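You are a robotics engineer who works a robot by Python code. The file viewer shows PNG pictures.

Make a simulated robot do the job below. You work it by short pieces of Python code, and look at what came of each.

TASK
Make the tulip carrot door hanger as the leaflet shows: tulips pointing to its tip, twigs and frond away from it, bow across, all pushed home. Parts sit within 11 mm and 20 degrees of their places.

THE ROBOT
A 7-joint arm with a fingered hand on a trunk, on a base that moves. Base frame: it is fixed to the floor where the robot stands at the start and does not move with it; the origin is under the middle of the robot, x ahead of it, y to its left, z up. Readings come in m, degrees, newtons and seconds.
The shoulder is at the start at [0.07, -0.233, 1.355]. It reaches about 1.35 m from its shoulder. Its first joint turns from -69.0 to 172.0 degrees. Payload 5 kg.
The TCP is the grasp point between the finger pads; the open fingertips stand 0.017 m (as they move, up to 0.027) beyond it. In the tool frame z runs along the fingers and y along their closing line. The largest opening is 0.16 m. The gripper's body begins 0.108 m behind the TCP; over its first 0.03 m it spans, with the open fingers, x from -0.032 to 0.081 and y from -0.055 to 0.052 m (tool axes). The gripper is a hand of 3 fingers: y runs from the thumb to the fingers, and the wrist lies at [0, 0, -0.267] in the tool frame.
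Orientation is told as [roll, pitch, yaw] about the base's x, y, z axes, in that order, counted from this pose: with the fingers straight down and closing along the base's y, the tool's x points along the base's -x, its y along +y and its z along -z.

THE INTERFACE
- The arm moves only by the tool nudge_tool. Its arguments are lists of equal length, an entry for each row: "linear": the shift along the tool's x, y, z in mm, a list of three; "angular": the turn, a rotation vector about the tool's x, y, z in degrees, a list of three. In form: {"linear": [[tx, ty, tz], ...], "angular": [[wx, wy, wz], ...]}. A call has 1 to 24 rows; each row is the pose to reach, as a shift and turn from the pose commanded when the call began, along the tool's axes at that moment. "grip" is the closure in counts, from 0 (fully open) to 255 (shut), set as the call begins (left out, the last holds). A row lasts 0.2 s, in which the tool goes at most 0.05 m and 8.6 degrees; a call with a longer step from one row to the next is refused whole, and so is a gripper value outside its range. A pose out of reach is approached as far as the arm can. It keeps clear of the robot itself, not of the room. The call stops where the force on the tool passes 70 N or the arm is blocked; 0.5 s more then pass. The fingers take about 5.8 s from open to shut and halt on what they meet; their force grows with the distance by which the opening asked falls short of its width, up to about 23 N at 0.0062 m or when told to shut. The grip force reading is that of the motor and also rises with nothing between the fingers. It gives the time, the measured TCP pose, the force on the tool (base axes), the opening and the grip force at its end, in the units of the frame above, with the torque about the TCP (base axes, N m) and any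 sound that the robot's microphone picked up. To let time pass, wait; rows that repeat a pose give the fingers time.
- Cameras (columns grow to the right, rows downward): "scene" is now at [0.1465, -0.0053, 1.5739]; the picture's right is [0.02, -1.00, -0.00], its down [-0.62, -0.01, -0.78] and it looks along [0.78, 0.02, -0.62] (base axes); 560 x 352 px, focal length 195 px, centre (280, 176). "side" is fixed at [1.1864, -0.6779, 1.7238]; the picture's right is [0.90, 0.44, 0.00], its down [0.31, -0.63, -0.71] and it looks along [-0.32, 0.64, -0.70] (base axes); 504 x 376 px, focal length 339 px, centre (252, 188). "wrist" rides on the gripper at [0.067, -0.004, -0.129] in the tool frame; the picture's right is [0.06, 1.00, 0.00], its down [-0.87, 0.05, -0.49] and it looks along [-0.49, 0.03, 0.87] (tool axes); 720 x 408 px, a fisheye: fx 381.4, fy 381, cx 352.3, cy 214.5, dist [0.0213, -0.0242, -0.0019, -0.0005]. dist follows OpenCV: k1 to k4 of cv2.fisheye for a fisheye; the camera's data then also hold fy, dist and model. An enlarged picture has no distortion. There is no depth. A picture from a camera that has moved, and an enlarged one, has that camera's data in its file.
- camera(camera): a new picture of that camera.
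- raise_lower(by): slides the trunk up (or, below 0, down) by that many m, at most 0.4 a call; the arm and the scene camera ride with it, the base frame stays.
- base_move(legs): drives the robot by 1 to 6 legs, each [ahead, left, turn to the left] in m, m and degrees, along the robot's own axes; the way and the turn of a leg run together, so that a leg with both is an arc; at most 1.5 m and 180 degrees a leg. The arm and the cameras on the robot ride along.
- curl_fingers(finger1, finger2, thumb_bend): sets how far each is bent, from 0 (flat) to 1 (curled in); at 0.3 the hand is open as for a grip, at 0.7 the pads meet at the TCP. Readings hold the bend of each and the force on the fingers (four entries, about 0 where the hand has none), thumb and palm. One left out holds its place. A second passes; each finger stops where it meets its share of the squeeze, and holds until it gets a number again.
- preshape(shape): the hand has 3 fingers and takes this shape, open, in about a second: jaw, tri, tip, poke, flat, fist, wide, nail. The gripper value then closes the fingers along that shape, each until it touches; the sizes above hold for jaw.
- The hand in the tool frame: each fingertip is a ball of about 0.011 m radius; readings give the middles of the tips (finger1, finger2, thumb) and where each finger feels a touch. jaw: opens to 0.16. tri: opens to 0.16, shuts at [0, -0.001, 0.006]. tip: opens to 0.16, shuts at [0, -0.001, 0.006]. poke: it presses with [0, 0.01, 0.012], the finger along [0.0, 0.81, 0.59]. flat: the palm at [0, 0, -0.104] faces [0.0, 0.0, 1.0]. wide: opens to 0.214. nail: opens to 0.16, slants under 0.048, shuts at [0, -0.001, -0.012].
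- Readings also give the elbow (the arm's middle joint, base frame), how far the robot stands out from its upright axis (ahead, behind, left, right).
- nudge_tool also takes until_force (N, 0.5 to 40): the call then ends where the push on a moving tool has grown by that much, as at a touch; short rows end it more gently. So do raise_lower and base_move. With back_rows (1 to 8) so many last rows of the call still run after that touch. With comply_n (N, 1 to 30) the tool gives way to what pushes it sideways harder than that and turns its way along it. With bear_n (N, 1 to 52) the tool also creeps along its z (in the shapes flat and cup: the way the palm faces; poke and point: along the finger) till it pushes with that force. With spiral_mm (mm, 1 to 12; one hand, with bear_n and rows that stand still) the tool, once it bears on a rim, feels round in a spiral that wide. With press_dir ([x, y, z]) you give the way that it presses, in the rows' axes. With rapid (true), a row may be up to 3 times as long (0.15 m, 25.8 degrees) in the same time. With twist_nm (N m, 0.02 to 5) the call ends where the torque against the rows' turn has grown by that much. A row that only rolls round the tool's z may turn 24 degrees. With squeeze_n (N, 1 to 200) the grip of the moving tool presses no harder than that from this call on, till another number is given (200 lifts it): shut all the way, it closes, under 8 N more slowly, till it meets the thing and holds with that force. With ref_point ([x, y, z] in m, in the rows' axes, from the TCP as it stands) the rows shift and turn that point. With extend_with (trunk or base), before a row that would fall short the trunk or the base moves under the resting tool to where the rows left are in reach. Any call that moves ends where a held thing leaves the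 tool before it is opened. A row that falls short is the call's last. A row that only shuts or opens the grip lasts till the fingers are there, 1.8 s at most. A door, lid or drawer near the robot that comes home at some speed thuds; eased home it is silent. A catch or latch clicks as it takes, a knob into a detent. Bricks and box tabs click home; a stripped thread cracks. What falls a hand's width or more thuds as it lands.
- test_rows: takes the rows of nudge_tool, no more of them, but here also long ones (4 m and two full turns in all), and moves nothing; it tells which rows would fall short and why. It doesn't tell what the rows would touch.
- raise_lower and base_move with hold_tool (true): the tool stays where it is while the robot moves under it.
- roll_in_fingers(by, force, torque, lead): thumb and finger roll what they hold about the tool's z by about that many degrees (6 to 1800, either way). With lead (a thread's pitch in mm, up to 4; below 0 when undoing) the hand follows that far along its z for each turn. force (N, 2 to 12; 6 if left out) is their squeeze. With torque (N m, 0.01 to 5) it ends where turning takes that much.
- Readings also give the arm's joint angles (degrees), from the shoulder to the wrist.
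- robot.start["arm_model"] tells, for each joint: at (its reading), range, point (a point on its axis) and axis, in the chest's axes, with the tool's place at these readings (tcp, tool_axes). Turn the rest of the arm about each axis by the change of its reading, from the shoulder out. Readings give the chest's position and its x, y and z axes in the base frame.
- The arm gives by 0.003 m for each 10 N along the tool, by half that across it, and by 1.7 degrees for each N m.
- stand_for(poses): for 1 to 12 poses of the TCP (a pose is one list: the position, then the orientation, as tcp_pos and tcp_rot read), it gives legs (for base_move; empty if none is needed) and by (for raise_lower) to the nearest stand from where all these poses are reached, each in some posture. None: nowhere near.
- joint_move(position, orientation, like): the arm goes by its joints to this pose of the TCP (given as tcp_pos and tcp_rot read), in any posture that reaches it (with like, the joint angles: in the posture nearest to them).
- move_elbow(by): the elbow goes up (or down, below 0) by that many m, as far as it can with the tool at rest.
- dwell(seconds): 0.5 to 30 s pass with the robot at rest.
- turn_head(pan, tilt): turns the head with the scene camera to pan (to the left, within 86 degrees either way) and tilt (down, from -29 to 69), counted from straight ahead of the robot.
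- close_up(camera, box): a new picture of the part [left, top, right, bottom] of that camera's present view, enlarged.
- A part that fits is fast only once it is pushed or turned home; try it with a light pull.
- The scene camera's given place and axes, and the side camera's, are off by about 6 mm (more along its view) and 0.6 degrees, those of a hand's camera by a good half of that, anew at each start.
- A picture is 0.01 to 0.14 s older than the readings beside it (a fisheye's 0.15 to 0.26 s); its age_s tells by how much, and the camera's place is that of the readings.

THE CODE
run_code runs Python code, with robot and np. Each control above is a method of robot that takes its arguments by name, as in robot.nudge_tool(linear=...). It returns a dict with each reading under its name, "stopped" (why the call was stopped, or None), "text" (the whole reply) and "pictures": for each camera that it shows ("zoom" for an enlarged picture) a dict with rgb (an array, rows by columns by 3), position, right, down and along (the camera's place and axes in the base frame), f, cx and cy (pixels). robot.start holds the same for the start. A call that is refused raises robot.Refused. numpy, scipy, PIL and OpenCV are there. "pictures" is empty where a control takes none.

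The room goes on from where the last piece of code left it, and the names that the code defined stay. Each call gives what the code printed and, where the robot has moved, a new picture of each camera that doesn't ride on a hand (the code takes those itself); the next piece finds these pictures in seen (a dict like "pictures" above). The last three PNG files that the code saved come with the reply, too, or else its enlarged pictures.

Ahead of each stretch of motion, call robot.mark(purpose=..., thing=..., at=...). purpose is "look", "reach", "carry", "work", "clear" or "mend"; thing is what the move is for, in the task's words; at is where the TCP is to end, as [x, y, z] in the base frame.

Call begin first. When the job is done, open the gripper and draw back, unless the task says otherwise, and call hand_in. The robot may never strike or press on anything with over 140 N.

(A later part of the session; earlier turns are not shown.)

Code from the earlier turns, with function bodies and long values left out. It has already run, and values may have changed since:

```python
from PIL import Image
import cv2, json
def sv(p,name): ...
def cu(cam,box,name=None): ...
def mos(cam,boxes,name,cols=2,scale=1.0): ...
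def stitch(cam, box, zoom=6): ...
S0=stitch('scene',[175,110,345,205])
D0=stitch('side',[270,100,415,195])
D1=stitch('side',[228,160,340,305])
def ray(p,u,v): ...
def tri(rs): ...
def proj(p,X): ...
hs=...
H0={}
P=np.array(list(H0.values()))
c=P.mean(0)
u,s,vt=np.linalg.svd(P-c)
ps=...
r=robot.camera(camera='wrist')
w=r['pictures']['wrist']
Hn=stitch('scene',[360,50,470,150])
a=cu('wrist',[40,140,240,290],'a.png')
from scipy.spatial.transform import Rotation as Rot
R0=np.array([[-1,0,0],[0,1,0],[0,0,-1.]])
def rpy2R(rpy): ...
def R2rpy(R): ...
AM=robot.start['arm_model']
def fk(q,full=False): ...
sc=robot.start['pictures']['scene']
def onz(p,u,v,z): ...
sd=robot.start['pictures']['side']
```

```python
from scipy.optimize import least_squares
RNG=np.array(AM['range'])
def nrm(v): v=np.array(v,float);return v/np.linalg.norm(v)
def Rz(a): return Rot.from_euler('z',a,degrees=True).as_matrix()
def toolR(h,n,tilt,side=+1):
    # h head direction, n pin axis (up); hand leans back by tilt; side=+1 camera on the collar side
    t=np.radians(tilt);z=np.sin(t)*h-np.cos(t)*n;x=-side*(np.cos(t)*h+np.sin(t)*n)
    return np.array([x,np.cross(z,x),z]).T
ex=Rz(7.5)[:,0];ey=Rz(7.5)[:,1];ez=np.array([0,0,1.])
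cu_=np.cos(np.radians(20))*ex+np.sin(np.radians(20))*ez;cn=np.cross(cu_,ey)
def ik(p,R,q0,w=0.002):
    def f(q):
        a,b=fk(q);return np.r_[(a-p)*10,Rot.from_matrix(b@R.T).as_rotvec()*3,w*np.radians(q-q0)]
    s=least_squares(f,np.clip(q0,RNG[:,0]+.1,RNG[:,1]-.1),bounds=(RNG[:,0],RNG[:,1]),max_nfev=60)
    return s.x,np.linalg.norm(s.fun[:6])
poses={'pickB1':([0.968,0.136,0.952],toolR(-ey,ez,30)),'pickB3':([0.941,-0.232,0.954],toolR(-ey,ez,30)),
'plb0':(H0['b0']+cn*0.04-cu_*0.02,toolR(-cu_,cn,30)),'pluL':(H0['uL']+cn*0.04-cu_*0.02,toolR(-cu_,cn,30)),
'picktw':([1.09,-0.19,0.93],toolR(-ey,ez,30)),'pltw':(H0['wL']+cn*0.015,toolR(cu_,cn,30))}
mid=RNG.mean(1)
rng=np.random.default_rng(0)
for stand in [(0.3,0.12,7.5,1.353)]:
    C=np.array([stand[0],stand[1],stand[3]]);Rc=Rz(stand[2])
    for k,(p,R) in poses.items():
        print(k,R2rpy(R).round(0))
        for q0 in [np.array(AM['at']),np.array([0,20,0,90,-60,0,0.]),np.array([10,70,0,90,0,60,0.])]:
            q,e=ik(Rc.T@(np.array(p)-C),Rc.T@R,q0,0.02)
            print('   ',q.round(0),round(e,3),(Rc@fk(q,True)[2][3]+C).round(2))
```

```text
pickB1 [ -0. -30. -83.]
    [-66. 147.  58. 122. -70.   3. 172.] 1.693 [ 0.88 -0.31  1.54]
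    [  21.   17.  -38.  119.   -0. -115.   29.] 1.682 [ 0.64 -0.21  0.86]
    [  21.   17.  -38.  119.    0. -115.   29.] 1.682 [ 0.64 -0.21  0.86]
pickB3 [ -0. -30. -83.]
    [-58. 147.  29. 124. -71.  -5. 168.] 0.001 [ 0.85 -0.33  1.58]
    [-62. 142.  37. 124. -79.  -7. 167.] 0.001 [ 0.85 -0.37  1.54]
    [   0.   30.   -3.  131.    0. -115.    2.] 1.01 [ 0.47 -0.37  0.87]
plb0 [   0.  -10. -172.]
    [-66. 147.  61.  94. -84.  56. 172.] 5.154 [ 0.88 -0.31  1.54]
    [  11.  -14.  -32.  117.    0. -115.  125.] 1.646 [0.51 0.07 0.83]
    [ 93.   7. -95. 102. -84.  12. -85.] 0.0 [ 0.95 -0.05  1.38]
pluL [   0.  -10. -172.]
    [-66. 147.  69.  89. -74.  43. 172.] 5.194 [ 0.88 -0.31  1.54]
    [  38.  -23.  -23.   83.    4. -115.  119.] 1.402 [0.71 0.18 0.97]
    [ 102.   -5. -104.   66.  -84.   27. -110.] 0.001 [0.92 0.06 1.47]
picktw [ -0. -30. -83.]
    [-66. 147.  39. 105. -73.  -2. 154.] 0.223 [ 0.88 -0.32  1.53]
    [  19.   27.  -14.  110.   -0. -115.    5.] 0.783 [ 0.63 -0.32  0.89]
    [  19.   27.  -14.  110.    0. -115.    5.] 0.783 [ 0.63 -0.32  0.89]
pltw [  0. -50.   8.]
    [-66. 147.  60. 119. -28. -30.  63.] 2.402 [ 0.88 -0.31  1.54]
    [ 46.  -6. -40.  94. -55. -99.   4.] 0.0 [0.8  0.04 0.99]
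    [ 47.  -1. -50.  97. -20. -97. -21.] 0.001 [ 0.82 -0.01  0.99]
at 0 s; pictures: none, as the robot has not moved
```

```python
import time
PT=np.array(AM['point']);AX=np.array([nrm(a) for a in AM['axis']]);AT=np.array(AM['at'])
KK=[np.array([[0,-a[2],a[1]],[a[2],0,-a[0]],[-a[1],a[0],0]]) for a in AX];KK2=[k@k for k in KK]
TCP0=np.array(AM['tcp']);TR0=np.array(AM['tool_axes']).T
def fkJ(q):
    R=np.eye(3);t=np.zeros(3);ps=[];as_=[]
    d=np.radians(q-AT)
    for i in range(7):
        ps.append(R@PT[i]+t);as_.append(R@AX[i])
        Ri=np.eye(3)+np.sin(d[i])*KK[i]+(1-np.cos(d[i]))*KK2[i]
        t=t+R@(PT[i]-Ri@PT[i]);R=R@Ri
    p=R@TCP0+t;ps=np.array(ps);as_=np.array(as_)
    return p,R@TR0,np.vstack([np.cross(as_,p-ps).T,as_.T]),ps
def ik2(p,R,q,it=60,null=True):
    q=np.array(q,float)
    for k in range(it):
        a,b,J,ps=fkJ(q)
        e=np.r_[p-a,Rot.from_matrix(R@b.T).as_rotvec()]
        Ji=J.T@np.linalg.inv(J@J.T+1e-4*np.eye(6))
        dq=np.degrees(Ji@e)
        if null and k<it-5:
            g=np.exp(np.clip((RNG[:,0]-q)/10+2,-9,3))-np.exp(np.clip((q-RNG[:,1])/10+2,-9,3))
            dq+=np.clip((np.eye(7)-Ji@J)@g*2,-5,5)
        m=np.abs(dq).max()
        q+=dq*min(1,15/max(m,1e-9))
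    return q,np.linalg.norm(e),min((q-RNG[:,0]).min(),(RNG[:,1]-q).min())
def mk(tilt,side):
    return {'pickB1':([0.968,0.136,0.952],toolR(-ey,ez,tilt,side)),'pickB3':([0.941,-0.232,0.954],toolR(-ey,ez,tilt,side)),'liftT1':([0.895,0.12,1.07],toolR(-ey,ez,tilt,side)),
'plb0':(H0['b0']+cn*0.09-cu_*0.02,toolR(-cu_,cn,tilt,side)),'pluL':(H0['uL']+cn*0.1-cu_*0.02,toolR(-cu_,cn,tilt,side))}
t=time.time()
for tilt,side in [(30,1),(15,1),(30,-1),(0,-1)]:
  for stand in [(0.15,0.1,7.5,1.54),(0.35,0.12,7.5,1.54),(0.3,0.1,45,1.54),(0.3,0.1,7.5,1.353)]:
    C=np.array([stand[0],stand[1],stand[3]]);Rc=Rz(stand[2]);print(tilt,side,stand)
    for q0 in [AT,np.array([20,10,-10,90,0,-90,50.*side])]:
        out=[]
        for k,(p,R) in mk(tilt,side).items():
            q,e,m=ik2(Rc.T@(np.array(p)-C),Rc.T@R,q0)
            out.append(f"{k} m={m:.0f} j7={q[6]:.0f} j6={q[5]:.0f}"+('' if e<1e-3 else ' X'))
        print('    ',' | '.join(out))
print(time.time()-t)
```

```text
30 1 (0.15, 0.1, 7.5, 1.54)
     pickB1 m=-38 j7=164 j6=12 | pickB3 m=-14 j7=156 j6=-6 | liftT1 m=-33 j7=174 j6=13 | plb0 m=-87 j7=259 j6=16 | pluL m=-58 j7=230 j6=56
     pickB1 m=-5 j7=29 j6=-120 | pickB3 m=0 j7=12 j6=-115 | liftT1 m=-21 j7=28 j6=-136 | plb0 m=-12 j7=113 j6=-127 | pluL m=-1 j7=100 j6=-116
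30 1 (0.35, 0.12, 7.5, 1.54)
     pickB1 m=-33 j7=187 j6=1 | pickB3 m=-12 j7=174 j6=-19 | liftT1 m=-33 j7=199 j6=8 | plb0 m=-113 j7=285 j6=10 | pluL m=-92 j7=264 j6=23
     pickB1 m=-17 j7=38 j6=-132 | pickB3 m=-4 j7=15 j6=-119 | liftT1 m=-32 j7=38 j6=-147 | plb0 m=-20 j7=123 j6=-135 | pluL m=-18 j7=115 j6=-133
30 1 (0.3, 0.1, 45, 1.54)
     pickB1 m=-26 j7=198 j6=0 | pickB3 m=2 j7=170 j6=-29 | liftT1 m=-35 j7=207 j6=3 | plb0 m=-2 j7=-65 j6=6 | pluL m=0 j7=-80 j6=25
     pickB1 m=-18 j7=38 j6=-133 | pickB3 m=1 j7=8 j6=-114 | liftT1 m=-34 j7=37 j6=-149 | plb0 m=-23 j7=123 j6=-138 | pluL m=-24 j7=120 j6=-139
30 1 (0.3, 0.1, 7.5, 1.353)
     pickB1 m=-32 j7=182 j6=14 | pickB3 m=1 j7=170 j6=-5 | liftT1 m=-28 j7=188 j6=22 | plb0 m=-110 j7=282 j6=24 | pluL m=-82 j7=254 j6=36
     pickB1 m=-32 j7=30 j6=-147 | pickB3 m=-24 j7=4 j6=-139 | liftT1 m=-48 j7=28 j6=-163 | plb0 m=-36 j7=121 j6=-151 | pluL m=-28 j7=112 j6=-143
15 1 (0.15, 0.1, 7.5, 1.54)
     pickB1 m=-28 j7=163 j6=9 | pickB3 m=-8 j7=150 j6=2 | liftT1 m=-22 j7=172 j6=9 | plb0 m=-38 j7=-82 j6=9 | pluL m=-49 j7=-94 j6=34
     pickB1 m=-1 j7=21 j6=-116 | pickB3 m=1 j7=-2 j6=-114 | liftT1 m=-17 j7=20 j6=-132 | plb0 m=-3 j7=116 j6=-118 | pluL m=4 j7=101 j6=-111
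15 1 (0.35, 0.12, 7.5, 1.54)
     pickB1 m=-21 j7=183 j6=-6 | pickB3 m=-5 j7=160 j6=-16 | liftT1 m=-23 j7=195 j6=0 | plb0 m=-42 j7=-63 j6=-4 | pluL m=-41 j7=-81 j6=13
     pickB1 m=-10 j7=29 j6=-125 | pickB3 m=-3 j7=-5 j6=-118 | liftT1 m=-26 j7=29 j6=-141 | plb0 m=-10 j7=132 j6=-125 | pluL m=-9 j7=122 j6=-124
15 1 (0.3, 0.1, 45, 1.54)
     pickB1 m=-19 j7=191 j6=-8 | pickB3 m=19 j7=151 j6=-23 | liftT1 m=-29 j7=201 j6=-6 | plb0 m=-4 j7=-56 j6=-12 | pluL m=0 j7=-74 j6=6
     pickB1 m=-11 j7=26 j6=-126 | pickB3 m=-0 j7=-17 j6=-115 | liftT1 m=-27 j7=26 j6=-142 | plb0 m=-13 j7=133 j6=-128 | pluL m=-15 j7=125 j6=-130
15 1 (0.3, 0.1, 7.5, 1.353)
     pickB1 m=-20 j7=180 j6=9 | pickB3 m=10 j7=159 j6=-1 | liftT1 m=-16 j7=187 j6=17 | plb0 m=-33 j7=-68 j6=11 | pluL m=-38 j7=-90 j6=25
     pickB1 m=-28 j7=23 j6=-143 | pickB3 m=-24 j7=-8 j6=-139 | liftT1 m=-44 j7=23 j6=-159 | plb0 m=-28 j7=127 j6=-143 | pluL m=-20 j7=117 j6=-135
30 -1 (0.15, 0.1, 7.5, 1.54)
     pickB1 m=-40 j7=-14 j6=15 | pickB3 m=-14 j7=-24 j6=-6 | liftT1 m=-35 j7=-5 j6=15 | plb0 m=-40 j7=93 j6=30 | pluL m=-56 j7=104 j6=63
     pickB1 m=-6 j7=-147 j6=-121 | pickB3 m=-1 j7=-156 j6=-116 | liftT1 m=-21 j7=-150 j6=-136 | plb0 m=-12 j7=-67 j6=-127 | pluL m=-1 j7=-78 j6=-116
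30 -1 (0.35, 0.12, 7.5, 1.54)
     pickB1 m=-38 j7=10 j6=6 | pickB3 m=-11 j7=-5 j6=-18 | liftT1 m=-35 j7=20 j6=9 | plb0 m=-39 j7=110 j6=14 | pluL m=-43 j7=94 j6=34
     pickB1 m=-17 j7=-141 j6=-132 | pickB3 m=-5 j7=-159 j6=-120 | liftT1 m=-32 j7=-142 j6=-147 | plb0 m=-20 j7=-57 j6=-135 | pluL m=-17 j7=-65 j6=-132
30 -1 (0.3, 0.1, 45, 1.54)
     pickB1 m=-9 j7=19 j6=2 | pickB3 m=15 j7=-9 j6=-28 | liftT1 m=1 j7=28 j6=4 | plb0 m=-2 j7=115 j6=6 | pluL m=0 j7=100 j6=25
     pickB1 m=-18 j7=-142 j6=-133 | pickB3 m=-1 j7=-162 j6=-116 | liftT1 m=-34 j7=-142 j6=-149 | plb0 m=-23 j7=-56 j6=-138 | pluL m=-24 j7=-60 j6=-139
30 -1 (0.3, 0.1, 7.5, 1.353)
     pickB1 m=-33 j7=3 j6=16 | pickB3 m=0 j7=-10 j6=-4 | liftT1 m=-29 j7=8 j6=23 | plb0 m=-32 j7=105 j6=27 | pluL m=-43 j7=83 j6=46
     pickB1 m=-32 j7=-149 j6=-147 | pickB3 m=-25 j7=-170 j6=-140 | liftT1 m=-48 j7=-151 j6=-163 | plb0 m=-36 j7=-59 j6=-151 | pluL m=-28 j7=-68 j6=-143
0 -1 (0.15, 0.1, 7.5, 1.54)
     pickB1 m=-21 j7=-16 j6=12 | pickB3 m=-5 j7=-34 j6=11 | liftT1 m=-13 j7=-11 j6=9 | plb0 m=-39 j7=104 j6=-11 | pluL m=-44 j7=88 j6=8
     pickB1 m=1 j7=-156 j6=-114 | pickB3 m=-6 j7=-171 j6=-121 | liftT1 m=-14 j7=-164 j6=-129 | plb0 m=7 j7=-52 j6=-108 | pluL m=9 j7=-62 j6=-102
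0 -1 (0.35, 0.12, 7.5, 1.54)
     pickB1 m=-16 j7=-2 j6=-5 | pickB3 m=1 j7=-33 j6=-8 | liftT1 m=-11 j7=7 j6=-5 | plb0 m=-48 j7=129 j6=-20 | pluL m=-42 j7=106 j6=-6
     pickB1 m=-5 j7=-160 j6=-120 | pickB3 m=-14 j7=-186 j6=-126 | liftT1 m=-21 j7=-162 j6=-136 | plb0 m=-1 j7=-33 j6=-116 | pluL m=-0 j7=-50 j6=-115
0 -1 (0.3, 0.1, 45, 1.54)
     pickB1 m=3 j7=2 j6=-11 | pickB3 m=21 j7=-41 j6=-10 | liftT1 m=6 j7=8 j6=-12 | plb0 m=-10 j7=139 j6=-27 | pluL m=-2 j7=114 j6=-12
     pickB1 m=-7 j7=-165 j6=-122 | pickB3 m=-25 j7=-197 j6=-127 | liftT1 m=-22 j7=-168 j6=-137 | plb0 m=-4 j7=-30 j6=-119 | pluL m=-5 j7=-46 j6=-120
0 -1 (0.3, 0.1, 7.5, 1.353)
     pickB1 m=-10 j7=-3 j6=8 | pickB3 m=18 j7=-31 j6=6 | liftT1 m=-6 j7=5 j6=14 | plb0 m=-37 j7=121 j6=-5 | pluL m=-37 j7=98 j6=6
     pickB1 m=-24 j7=-163 j6=-139 | pickB3 m=-30 j7=-190 j6=-145 | liftT1 m=-40 j7=-163 j6=-155 | plb0 m=-19 j7=-43 j6=-134 | pluL m=-12 j7=-55 j6=-127
1.9821982383728027
at 0 s; pictures: none, as the robot has not moved
```

```python
robot.mark(purpose='reach',thing='tulip bud',at=[0.941,-0.232,0.955])
r=robot.preshape(shape='tip');print(r['text'])
```

```text
clock: 0.9
tcp_pos: [0.7073, -0.3769, 1.2777]
tcp_rot: [0.1, 0.1, 0.0]
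wrist_force: [-0.3, 0.4, 0.6]
moment: [0.01, -0.01, 0.02]
finger_gap: 0.1599
grip_force: 0.1
shape: tip
bend: [0.3, 0.3, 0.3]
finger forces: [0.0, 0.0, 0.0, 0.1, 0.1, 0.1]
fingertips: [[0.0145, 0.0898, 0.007], [-0.0153, 0.0901, 0.0076], [0.0, -0.0921, 0.0054]]
joint angles: [-25.8, 145.4, 25.6, 108.4, -58.6, 40.3, 55.9]
elbow: [0.3064, -0.5424, 1.7651]
trunk travel left (down, up): [-0.745, 0.195]
robot x, y, heading: [-0.0004, 0.0012, -0.2]
stands out: [0.773, 0.28, 0.28, 0.645]
chest position: [0.0053, -0.0059, 1.3532]
chest axes: [[1.0, 0.0, -0.0036], [0.0, 1.0, 0.0043], [0.0036, -0.0043, 1.0]]
head pan, tilt: [0.9, 38.2]
at 1 s; pictures: scene, side
```

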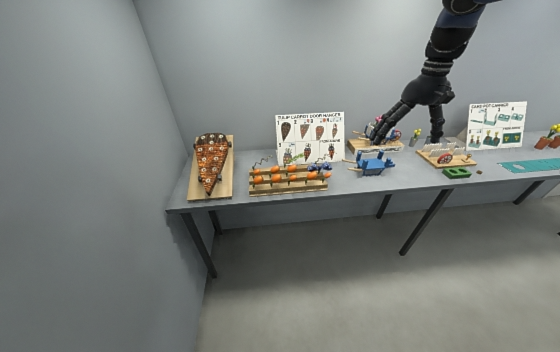

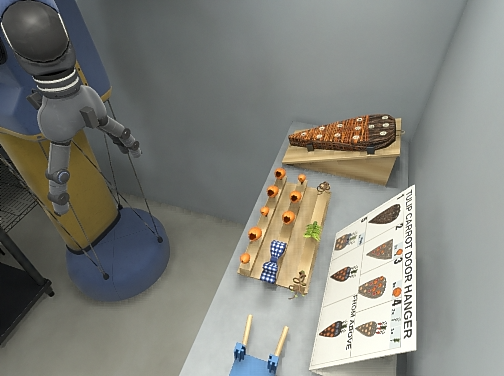

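```python
from scipy.spatial.transform import Slerp
def follow(seq,stand,q0,n=4,verbose=False):
    C=np.array([stand[0],stand[1],stand[3]]);Rc=Rz(stand[2]);ms=[]
    p0,Ra=seq[0];q,e,m=ik2(Rc.T@(np.array(p0)-C),Rc.T@Ra,q0,40);ms.append(m if e<2e-3 else -99)
    if verbose: print(q.round(0),(Rc@fkJ(q)[3][3]+C).round(2))
    for p1,Rb in seq[1:]:
        sl=Slerp([0,1],Rot.from_matrix([Ra,Rb]));mm=99
        for s in np.linspace(0,1,n+1)[1:]:
            q,e,m=ik2(Rc.T@(np.array(p0)*(1-s)+np.array(p1)*s-C),Rc.T@sl(s).as_matrix(),q,14);mm=min(mm,m if e<2e-3 else -99)
        ms.append(mm);p0,Ra=p1,Rb
        if verbose: print(q.round(0),(Rc@fkJ(q)[3][3]+C).round(2))
        if mm<-15 and not verbose: break
    return ms
def seqT(tilt,side):
    Rp=toolR(-ey,ez,tilt,side);Rq=toolR(-cu_,cn,tilt,side)
    return [([0.941,-0.232,0.954],Rp),([0.895,0.12,1.04],Rp),(H0['b0']+cn*0.09-cu_*0.02,Rq),(H0['uL']+cn*0.11-cu_*0.02,Rq)]
t=time.time()
for tilt,side in [(30,1),(15,1),(0,1),(30,-1),(15,-1),(0,-1),(-15,-1)]:
    res=[]
    for a in (0.1,0.3,0.45):
      for b in (0.1,-0.1):
        for hd in (-20,10,40,60,80):
          for z in (1.35,1.54):
            for i,q0 in enumerate([AT+np.array([0,0,0,0,0,0,90*side]),np.array([20,10,-10,90,0,-90,0 if side>0 else -150.])]):
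                if (i==0 and hd<30) or (i==1 and (z<1.5 or hd>50)): continue
                xy=a*ex+b*ey
                ms=follow(seqT(tilt,side),(xy[0],xy[1],hd,z),q0)
                res.append((round(min(ms)),a,b,hd,z,i))
    res.sort(reverse=True);print(tilt,side,[r for r in res if r[5]==0][:4],[r for r in res if r[5]==1][:3])
print(time.time()-t)
```

```text
30 1 [(-16, 0.1, -0.1, 80, 1.54, 0), (-18, 0.1, 0.1, 60, 1.54, 0), (-22, 0.45, 0.1, 80, 1.35, 0), (-23, 0.3, 0.1, 80, 1.35, 0)] [(-18, 0.1, 0.1, 10, 1.54, 1), (-20, 0.3, 0.1, -20, 1.54, 1), (-20, 0.3, -0.1, -20, 1.54, 1)]
15 1 [(-20, 0.3, 0.1, 60, 1.54, 0), (-21, 0.45, 0.1, 80, 1.35, 0), (-21, 0.3, 0.1, 60, 1.35, 0), (-21, 0.3, 0.1, 40, 1.54, 0)] [(-9, 0.1, -0.1, 10, 1.54, 1), (-11, 0.1, 0.1, 10, 1.54, 1), (-15, 0.3, 0.1, -20, 1.54, 1)]
0 1 [(-18, 0.45, 0.1, 60, 1.54, 0), (-19, 0.45, 0.1, 60, 1.35, 0), (-20, 0.45, 0.1, 80, 1.35, 0), (-21, 0.3, -0.1, 80, 1.54, 0)] [(-5, 0.1, -0.1, 10, 1.54, 1), (-8, 0.1, 0.1, 10, 1.54, 1), (-11, 0.1, -0.1, 40, 1.54, 1)]
30 -1 [(17, 0.1, -0.1, 80, 1.35, 0), (16, 0.1, 0.1, 80, 1.35, 0), (15, 0.1, 0.1, 80, 1.54, 0), (12, 0.1, 0.1, 60, 1.35, 0)] [(-17, 0.1, 0.1, 10, 1.54, 1), (-20, 0.3, 0.1, -20, 1.54, 1), (-20, 0.3, -0.1, -20, 1.54, 1)]
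15 -1 [(16, 0.1, 0.1, 60, 1.35, 0), (15, 0.1, -0.1, 80, 1.35, 0), (12, 0.1, 0.1, 80, 1.54, 0), (10, 0.1, 0.1, 80, 1.35, 0)] [(-9, 0.1, -0.1, 10, 1.54, 1), (-11, 0.1, 0.1, 10, 1.54, 1), (-15, 0.3, 0.1, -20, 1.54, 1)]
0 -1 [(15, 0.1, 0.1, 60, 1.35, 0), (13, 0.1, 0.1, 80, 1.54, 0), (10, 0.1, -0.1, 80, 1.35, 0), (7, 0.1, 0.1, 80, 1.35, 0)] [(-5, 0.1, -0.1, 10, 1.54, 1), (-8, 0.1, 0.1, 10, 1.54, 1), (-11, 0.1, -0.1, 40, 1.54, 1)]
-15 -1 [(10, 0.3, -0.1, 40, 1.54, 0), (9, 0.1, 0.1, 80, 1.54, 0), (7, 0.1, -0.1, 80, 1.35, 0), (5, 0.1, 0.1, 40, 1.54, 0)] [(-5, 0.1, -0.1, 10, 1.54, 1), (-9, 0.1, 0.1, -20, 1.54, 1), (-10, 0.1, 0.1, 10, 1.54, 1)]
11.481148719787598
at 1 s; pictures: none, as the robot has not moved
```

```python
def seqW(tilt,side):
    Rp=toolR(-ey,ez,tilt,side);Rq=toolR(cu_,cn,tilt,side)
    return [([1.09,-0.19,0.93],Rp),([1.045,0.165,1.04],Rp),(H0['wR']+cn*0.08,Rq),(H0['wL']+cn*0.02,Rq)]
def segd(a,b,c,d):
    s=np.linspace(0,1,25)[:,None];A=a+(b-a)*s;B=c+(d-c)*s
    return np.linalg.norm(A[:,None]-B[None],axis=2).min()
def occl(stand,p,R,target):
    C=np.array([stand[0],stand[1],stand[3]]);Rc=Rz(stand[2])
    q,e,m=ik2(Rc.T@(np.array(p)-C),Rc.T@R,AT+np.array([0,0,0,0,0,0,20]),60)
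    ps=fkJ(q)[3]@Rc.T+C
    cam=C+np.array([0.14,0.02,0.22])
    return [round(min(segd(c,np.array(target),ps[i],ps[j]) for i,j in [(1,3),(3,4),(4,6)]),2) for c in (cam,sd['position'])]
res=[]
for a in (0.05,0.12,0.2,0.28):
  for b in (0.13,0.05,-0.05):
    for hd in (35,45,55,65,75):
      for z in (1.353,1.45,1.54):
        xy=a*ex+b*ey;st=(xy[0],xy[1],hd,z);q0=AT+np.array([0,0,0,0,0,0,-90])
        m=[min(follow(s,st,q0)) for s in (seqT(25,-1),seqT(10,-1),seqW(15,-1))]
        if min(m)>3: res.append((round(min(m)),np.round(m).tolist(),a,b,hd,z,occl(st,H0['bR']+cn*0.07-cu_*0.02,toolR(-cu_,cn,25,-1),H0['bR']),occl(st,[0.93,0,1.0],toolR(-ey,ez,25,-1),[0.93,0.02,0.94])))
res.sort(reverse=True)
for r_ in res[:30]:print(r_)
ps_=[list(map(float,np.r_[p,R2rpy(R)])) for p,R in seqT(25,-1)+seqW(15,-1)]
print(robot.stand_for(poses=ps_)['text'])
```

```text
(17, [18.0, 17.0, 18.0], 0.05, 0.13, 75, 1.45, [np.float64(0.08), np.float64(0.22)], [np.float64(0.01), np.float64(0.22)])
(17, [17.0, 21.0, 20.0], 0.05, 0.13, 65, 1.353, [np.float64(0.12), np.float64(0.22)], [np.float64(0.05), np.float64(0.22)])
(17, [17.0, 17.0, 17.0], 0.12, -0.05, 75, 1.45, [np.float64(0.1), np.float64(0.22)], [np.float64(0.03), np.float64(0.22)])
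(16, [20.0, 16.0, 21.0], 0.05, 0.05, 75, 1.353, [np.float64(0.1), np.float64(0.22)], [np.float64(0.03), np.float64(0.22)])
(16, [16.0, 18.0, 18.0], 0.05, -0.05, 75, 1.353, [np.float64(0.11), np.float64(0.22)], [np.float64(0.04), np.float64(0.22)])
(16, [16.0, 18.0, 17.0], 0.12, 0.05, 65, 1.353, [np.float64(0.13), np.float64(0.22)], [np.float64(0.06), np.float64(0.22)])
(15, [19.0, 15.0, 21.0], 0.12, 0.13, 75, 1.45, [np.float64(0.08), np.float64(0.22)], [np.float64(0.01), np.float64(0.22)])
(15, [19.0, 15.0, 20.0], 0.12, 0.13, 65, 1.353, [np.float64(0.13), np.float64(0.22)], [np.float64(0.05), np.float64(0.22)])
(15, [17.0, 18.0, 15.0], 0.05, 0.13, 65, 1.45, [np.float64(0.12), np.float64(0.22)], [np.float64(0.05), np.float64(0.22)])
(15, [17.0, 15.0, 17.0], 0.12, 0.13, 65, 1.45, [np.float64(0.12), np.float64(0.22)], [np.float64(0.04), np.float64(0.22)])
(15, [17.0, 15.0, 15.0], 0.12, 0.05, 65, 1.45, [np.float64(0.13), np.float64(0.22)], [np.float64(0.05), np.float64(0.22)])
(14, [19.0, 14.0, 21.0], 0.05, 0.13, 75, 1.353, [np.float64(0.09), np.float64(0.22)], [np.float64(0.02), np.float64(0.22)])
(14, [18.0, 14.0, 18.0], 0.12, -0.05, 75, 1.353, [np.float64(0.11), np.float64(0.22)], [np.float64(0.04), np.float64(0.22)])
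(14, [17.0, 17.0, 14.0], 0.05, -0.05, 75, 1.45, [np.float64(0.1), np.float64(0.22)], [np.float64(0.03), np.float64(0.22)])
(13, [13.0, 17.0, 17.0], 0.05, 0.05, 65, 1.353, [np.float64(0.13), np.float64(0.22)], [np.float64(0.06), np.float64(0.22)])
(12, [14.0, 12.0, 17.0], 0.2, -0.05, 75, 1.45, [np.float64(0.1), np.float64(0.22)], [np.float64(0.03), np.float64(0.22)])
(12, [14.0, 12.0, 16.0], 0.2, 0.05, 65, 1.45, [np.float64(0.13), np.float64(0.22)], [np.float64(0.05), np.float64(0.22)])
(12, [12.0, 15.0, 16.0], 0.12, 0.13, 55, 1.353, [np.float64(0.16), np.float64(0.22)], [np.float64(0.09), np.float64(0.22)])
(11, [17.0, 11.0, 20.0], 0.12, 0.05, 75, 1.353, [np.float64(0.1), np.float64(0.22)], [np.float64(0.02), np.float64(0.22)])
(11, [15.0, 15.0, 11.0], 0.05, 0.05, 65, 1.45, [np.float64(0.12), np.float64(0.22)], [np.float64(0.06), np.float64(0.22)])
(11, [15.0, 11.0, 13.0], 0.2, 0.13, 55, 1.45, [np.float64(0.15), np.float64(0.22)], [np.float64(0.08), np.float64(0.22)])
(10, [17.0, 10.0, 21.0], 0.2, 0.13, 75, 1.54, [np.float64(0.07), np.float64(0.22)], [np.float64(0.01), np.float64(0.22)])
(10, [15.0, 10.0, 20.0], 0.12, 0.13, 75, 1.353, [np.float64(0.09), np.float64(0.22)], [np.float64(0.01), np.float64(0.22)])
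(10, [13.0, 16.0, 10.0], 0.12, 0.13, 55, 1.45, [np.float64(0.15), np.float64(0.22)], [np.float64(0.08), np.float64(0.22)])
(10, [11.0, 10.0, 14.0], 0.2, -0.05, 65, 1.353, [np.float64(0.15), np.float64(0.22)], [np.float64(0.07), np.float64(0.22)])
(10, [10.0, 12.0, 14.0], 0.12, -0.05, 65, 1.353, [np.float64(0.14), np.float64(0.22)], [np.float64(0.07), np.float64(0.22)])
(10, [10.0, 11.0, 12.0], 0.2, 0.05, 55, 1.353, [np.float64(0.17), np.float64(0.22)], [np.float64(0.1), np.float64(0.22)])
(9, [12.0, 9.0, 16.0], 0.2, 0.13, 55, 1.353, [np.float64(0.16), np.float64(0.22)], [np.float64(0.08), np.float64(0.22)])
(9, [10.0, 9.0, 17.0], 0.2, 0.05, 65, 1.353, [np.float64(0.13), np.float64(0.22)], [np.float64(0.06), np.float64(0.22)])
(9, [9.0, 13.0, 14.0], 0.05, 0.13, 55, 1.353, [np.float64(0.16), np.float64(0.22)], [np.float64(0.09), np.float64(0.22)])
legs: [[0.3, 0.15, 0.0]]
by: 0.0
at 1 s; pictures: scene, side
```

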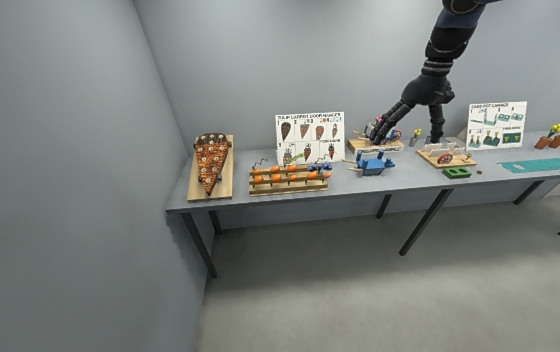

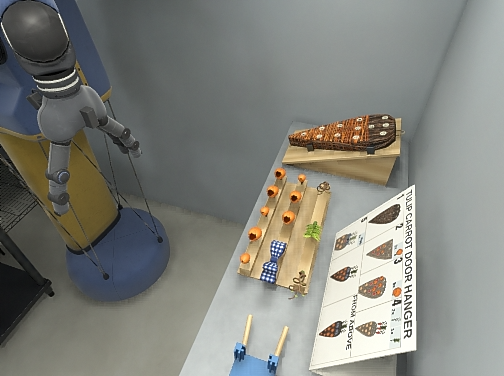

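```python
xy=0.12*ex+0.03*ey
for s in np.linspace(0,1,4):
    print(follow([([0.7076,-0.3771,1.278],rpy2R([0,0,0]))],(xy[0]*s,xy[1]*s,63*s,1.353),AT,verbose=True))
robot.mark(purpose='reach',thing='tulip bud',at=[0.7076,-0.3771,1.278])
r=robot.base_move(legs=[[float(xy[0]),float(xy[1]),63]],hold_tool=True);print(r['text'])
r=robot.turn_head(pan=-52,tilt=33);print(r['text'])
```

```text
[-31. 140.  35. 106. -69.  37.  51.] [ 0.32 -0.57  1.72]
[np.float64(7.3925214010451725)]
[  7. 133.  -9. 119. -66.  37.  52.] [ 0.32 -0.56  1.74]
[np.float64(14.198495869488596)]
[ 43. 144. -47. 125. -74.  35.  43.] [ 0.31 -0.54  1.69]
[np.float64(3.084803397257133)]
[ 57. 167. -69. 124. -81.  33.  28.] [ 0.28 -0.47  1.66]
[np.float64(-20.365331626330857)]
clock: 8.9
tcp_pos: [0.7079, -0.3766, 1.2777]
tcp_rot: [-0.1, -0.1, 0.2]
wrist_force: [0.6, 0.0, 0.0]
moment: [-0.04, 0.01, -0.01]
finger_gap: 0.16
grip_force: 0.2
shape: tip
bend: [0.3, 0.3, 0.3]
finger forces: [0.0, 0.1, 0.0, 0.0, 0.0, 0.0]
fingertips: [[0.0152, 0.0901, 0.0062], [-0.015, 0.0901, 0.0066], [0.0, -0.0921, 0.0054]]
joint angles: [48.1, 141.4, -46.9, 123.2, -82.1, 32.7, 38.9]
elbow: [0.3011, -0.545, 1.654]
trunk travel left (down, up): [-0.745, 0.195]
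robot x, y, heading: [0.0595, 0.0562, 42.4]
stands out: [0.28, 0.313, 0.28, 0.843]
chest position: [0.0644, 0.0493, 1.3549]
chest axes: [[0.7364, 0.6765, 0.0004], [-0.6765, 0.7364, 0.0059], [0.0037, -0.0046, 1.0]]
head pan, tilt: [0.9, 38.2]
cut short: leg 1
clock: 10.5
tcp_pos: [0.7077, -0.3754, 1.2782]
tcp_rot: [-0.1, -0.1, 0.2]
wrist_force: [0.4, 0.1, -0.3]
moment: [0.02, 0.02, 0.01]
finger_gap: 0.16
grip_force: 0.1
shape: tip
bend: [0.3, 0.3, 0.3]
finger forces: [0.0, 0.0, 0.0, 0.0, 0.0, 0.1]
fingertips: [[0.0152, 0.0901, 0.0062], [-0.015, 0.0901, 0.0066], [0.0, -0.0921, 0.0054]]
joint angles: [48.1, 141.4, -46.9, 123.2, -82.1, 32.7, 38.9]
elbow: [0.3053, -0.5414, 1.6551]
trunk travel left (down, up): [-0.745, 0.195]
robot x, y, heading: [0.0595, 0.0562, 42.4]
stands out: [0.28, 0.313, 0.28, 0.842]
chest position: [0.0643, 0.0494, 1.3549]
chest axes: [[0.7365, 0.6764, 0.0003], [-0.6764, 0.7365, 0.0058], [0.0037, -0.0045, 1.0]]
head pan, tilt: [-52.1, 33.0]
at 11 s; pictures: scene, side
```

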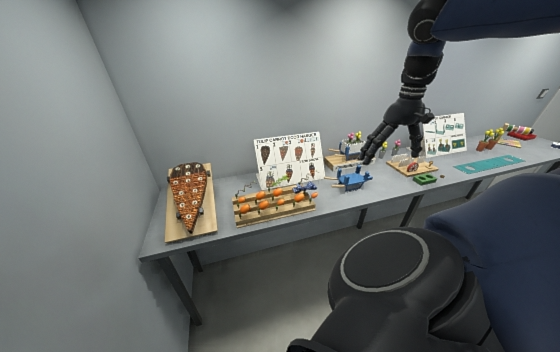

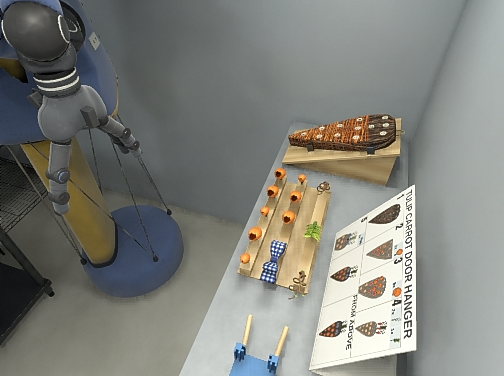

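```python
S1=stitch('scene',[158,150,325,250]); sv(S1,'a.png')
cur=np.array(r['robot x, y, heading']);tg=0.12*ex+0.08*ey
d=Rz(-cur[2])@np.array([tg[0]-cur[0],tg[1]-cur[1],0]);print(d)
robot.mark(purpose='reach',thing='tulip bud',at=[0.87,-0.08,1.278])
r=robot.base_move(legs=[[float(d[0]),float(d[1]),63-cur[2]]]);print(r['text'])
LAST=r
w=robot.camera(camera='wrist')['pictures']['wrist'];sv(w,'b.png')
```

```text
[ 0.0624 -0.0044  0.    ]
clock: 12.2
tcp_pos: [0.859, -0.0731, 1.2764]
tcp_rot: [-0.1, -0.2, 20.7]
wrist_force: [-1.0, -0.1, 0.4]
moment: [-0.01, -0.01, 0.01]
finger_gap: 0.16
grip_force: 0.0
shape: tip
bend: [0.3, 0.3, 0.3]
finger forces: [0.1, 0.1, 0.0, 0.0, 0.0, 0.0]
fingertips: [[0.0152, 0.0901, 0.0062], [-0.015, 0.0901, 0.0066], [0.0, -0.0921, 0.0054]]
joint angles: [48.1, 141.4, -46.9, 123.2, -82.1, 32.7, 38.9]
elbow: [0.5401, -0.3724, 1.6565]
trunk travel left (down, up): [-0.745, 0.195]
robot x, y, heading: [0.1028, 0.1054, 63.1]
stands out: [0.28, 0.315, 0.28, 0.842]
chest position: [0.1077, 0.0983, 1.3549]
chest axes: [[0.4513, 0.8923, 0.0015], [-0.8923, 0.4513, 0.0057], [0.0044, -0.0039, 1.0]]
head pan, tilt: [-52.1, 33.0]
at 12 s; pictures: scene, side, a.png, b.png
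```

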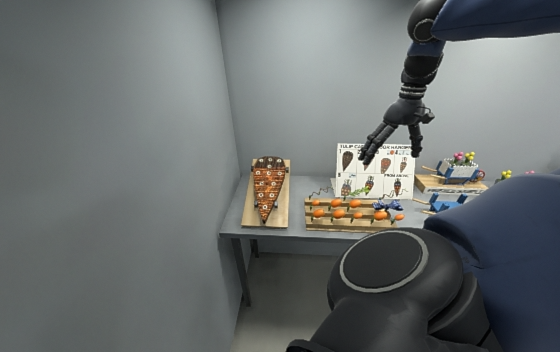

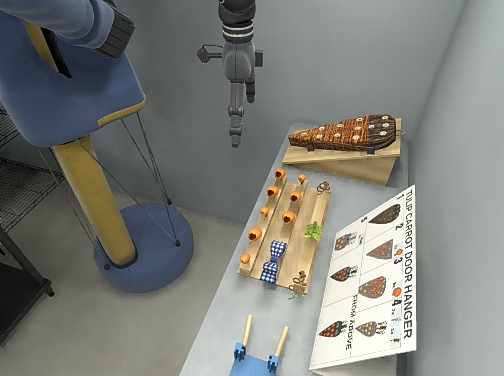

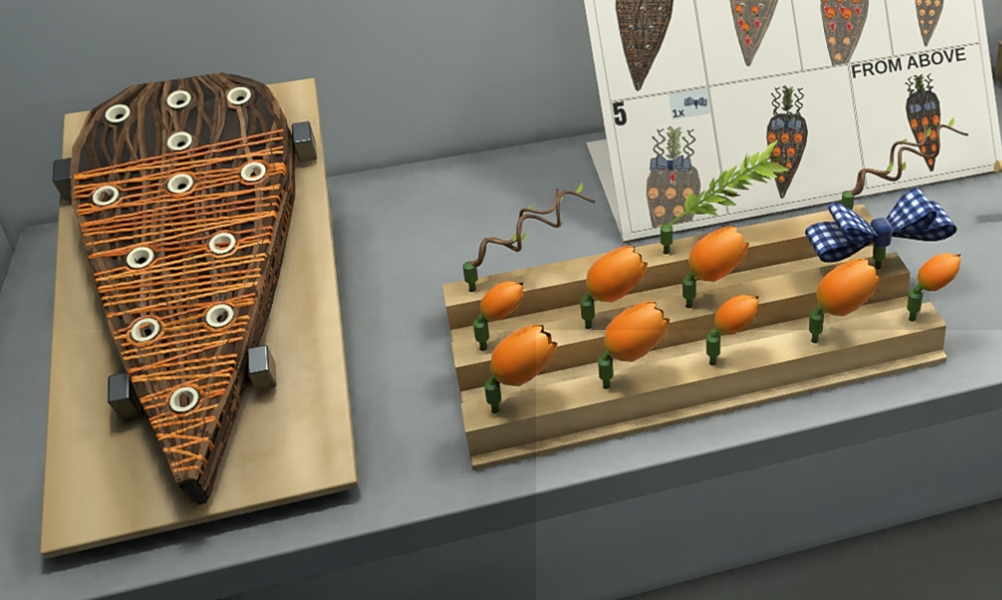

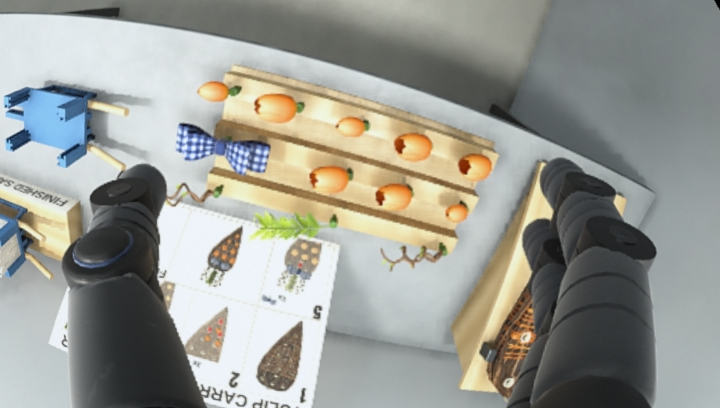

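```python
def pose(r=None):
    r=r or LAST
    return np.array(r['tcp_pos'],float),rpy2R(r['tcp_rot'])
def tipsW(r=None):
    r=r or LAST;p,R=pose(r);return np.array(r['fingertips'])@R.T+p
def tag(p,cam): p['cam']=cam;p['state']=LAST;return p
for p_,c_ in ((S0,'scene'),(S1,'scene'),(D0,'side'),(D1,'side')): p_['cam']=c_
S2=tag(stitch('scene',[238,130,428,236]),'scene')
D2=tag(stitch('side',[195,40,275,155]),'side')
W2=tag(cu('wrist',[170,50,510,280]),'wrist');print({k:(v if k!='rgb' else v.shape) for k,v in W2.items() if k!='state'})
def drawtips(p,name,s=1):
    im=cv2.resize(p['rgb'],None,fx=s,fy=s,interpolation=cv2.INTER_CUBIC)
    for X in tipsW(p['state']):
        uv=proj(p,X);rad=p['f']*0.011/((X-p['position'])@p['along'])
        cv2.circle(im,tuple(int(round(c*16)) for c in ((uv+.5)*s-.5)),int(rad*s*16),(255,0,0),1,cv2.LINE_AA,4)
    Image.fromarray(im).save(name)
drawtips(S2,'a.png',1.4);drawtips(D2,'b.png',1.5);drawtips(W2,'c.png',2)
```

```text
{'position': array([ 0.7985, -0.1008,  1.4067]), 'right': array([-0.4116,  0.9113, -0.0022]), 'down': array([0.7924, 0.3591, 0.493 ]), 'along': array([ 0.4502,  0.2013, -0.87  ]), 'f': 704.3, 'cx': 390.1, 'cy': 470.0, 'age_s': 0.189, 'rgb': (720, 720, 3), 'cam': 'wrist'}
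at 12 s; pictures: a.png, b.png, c.png
```

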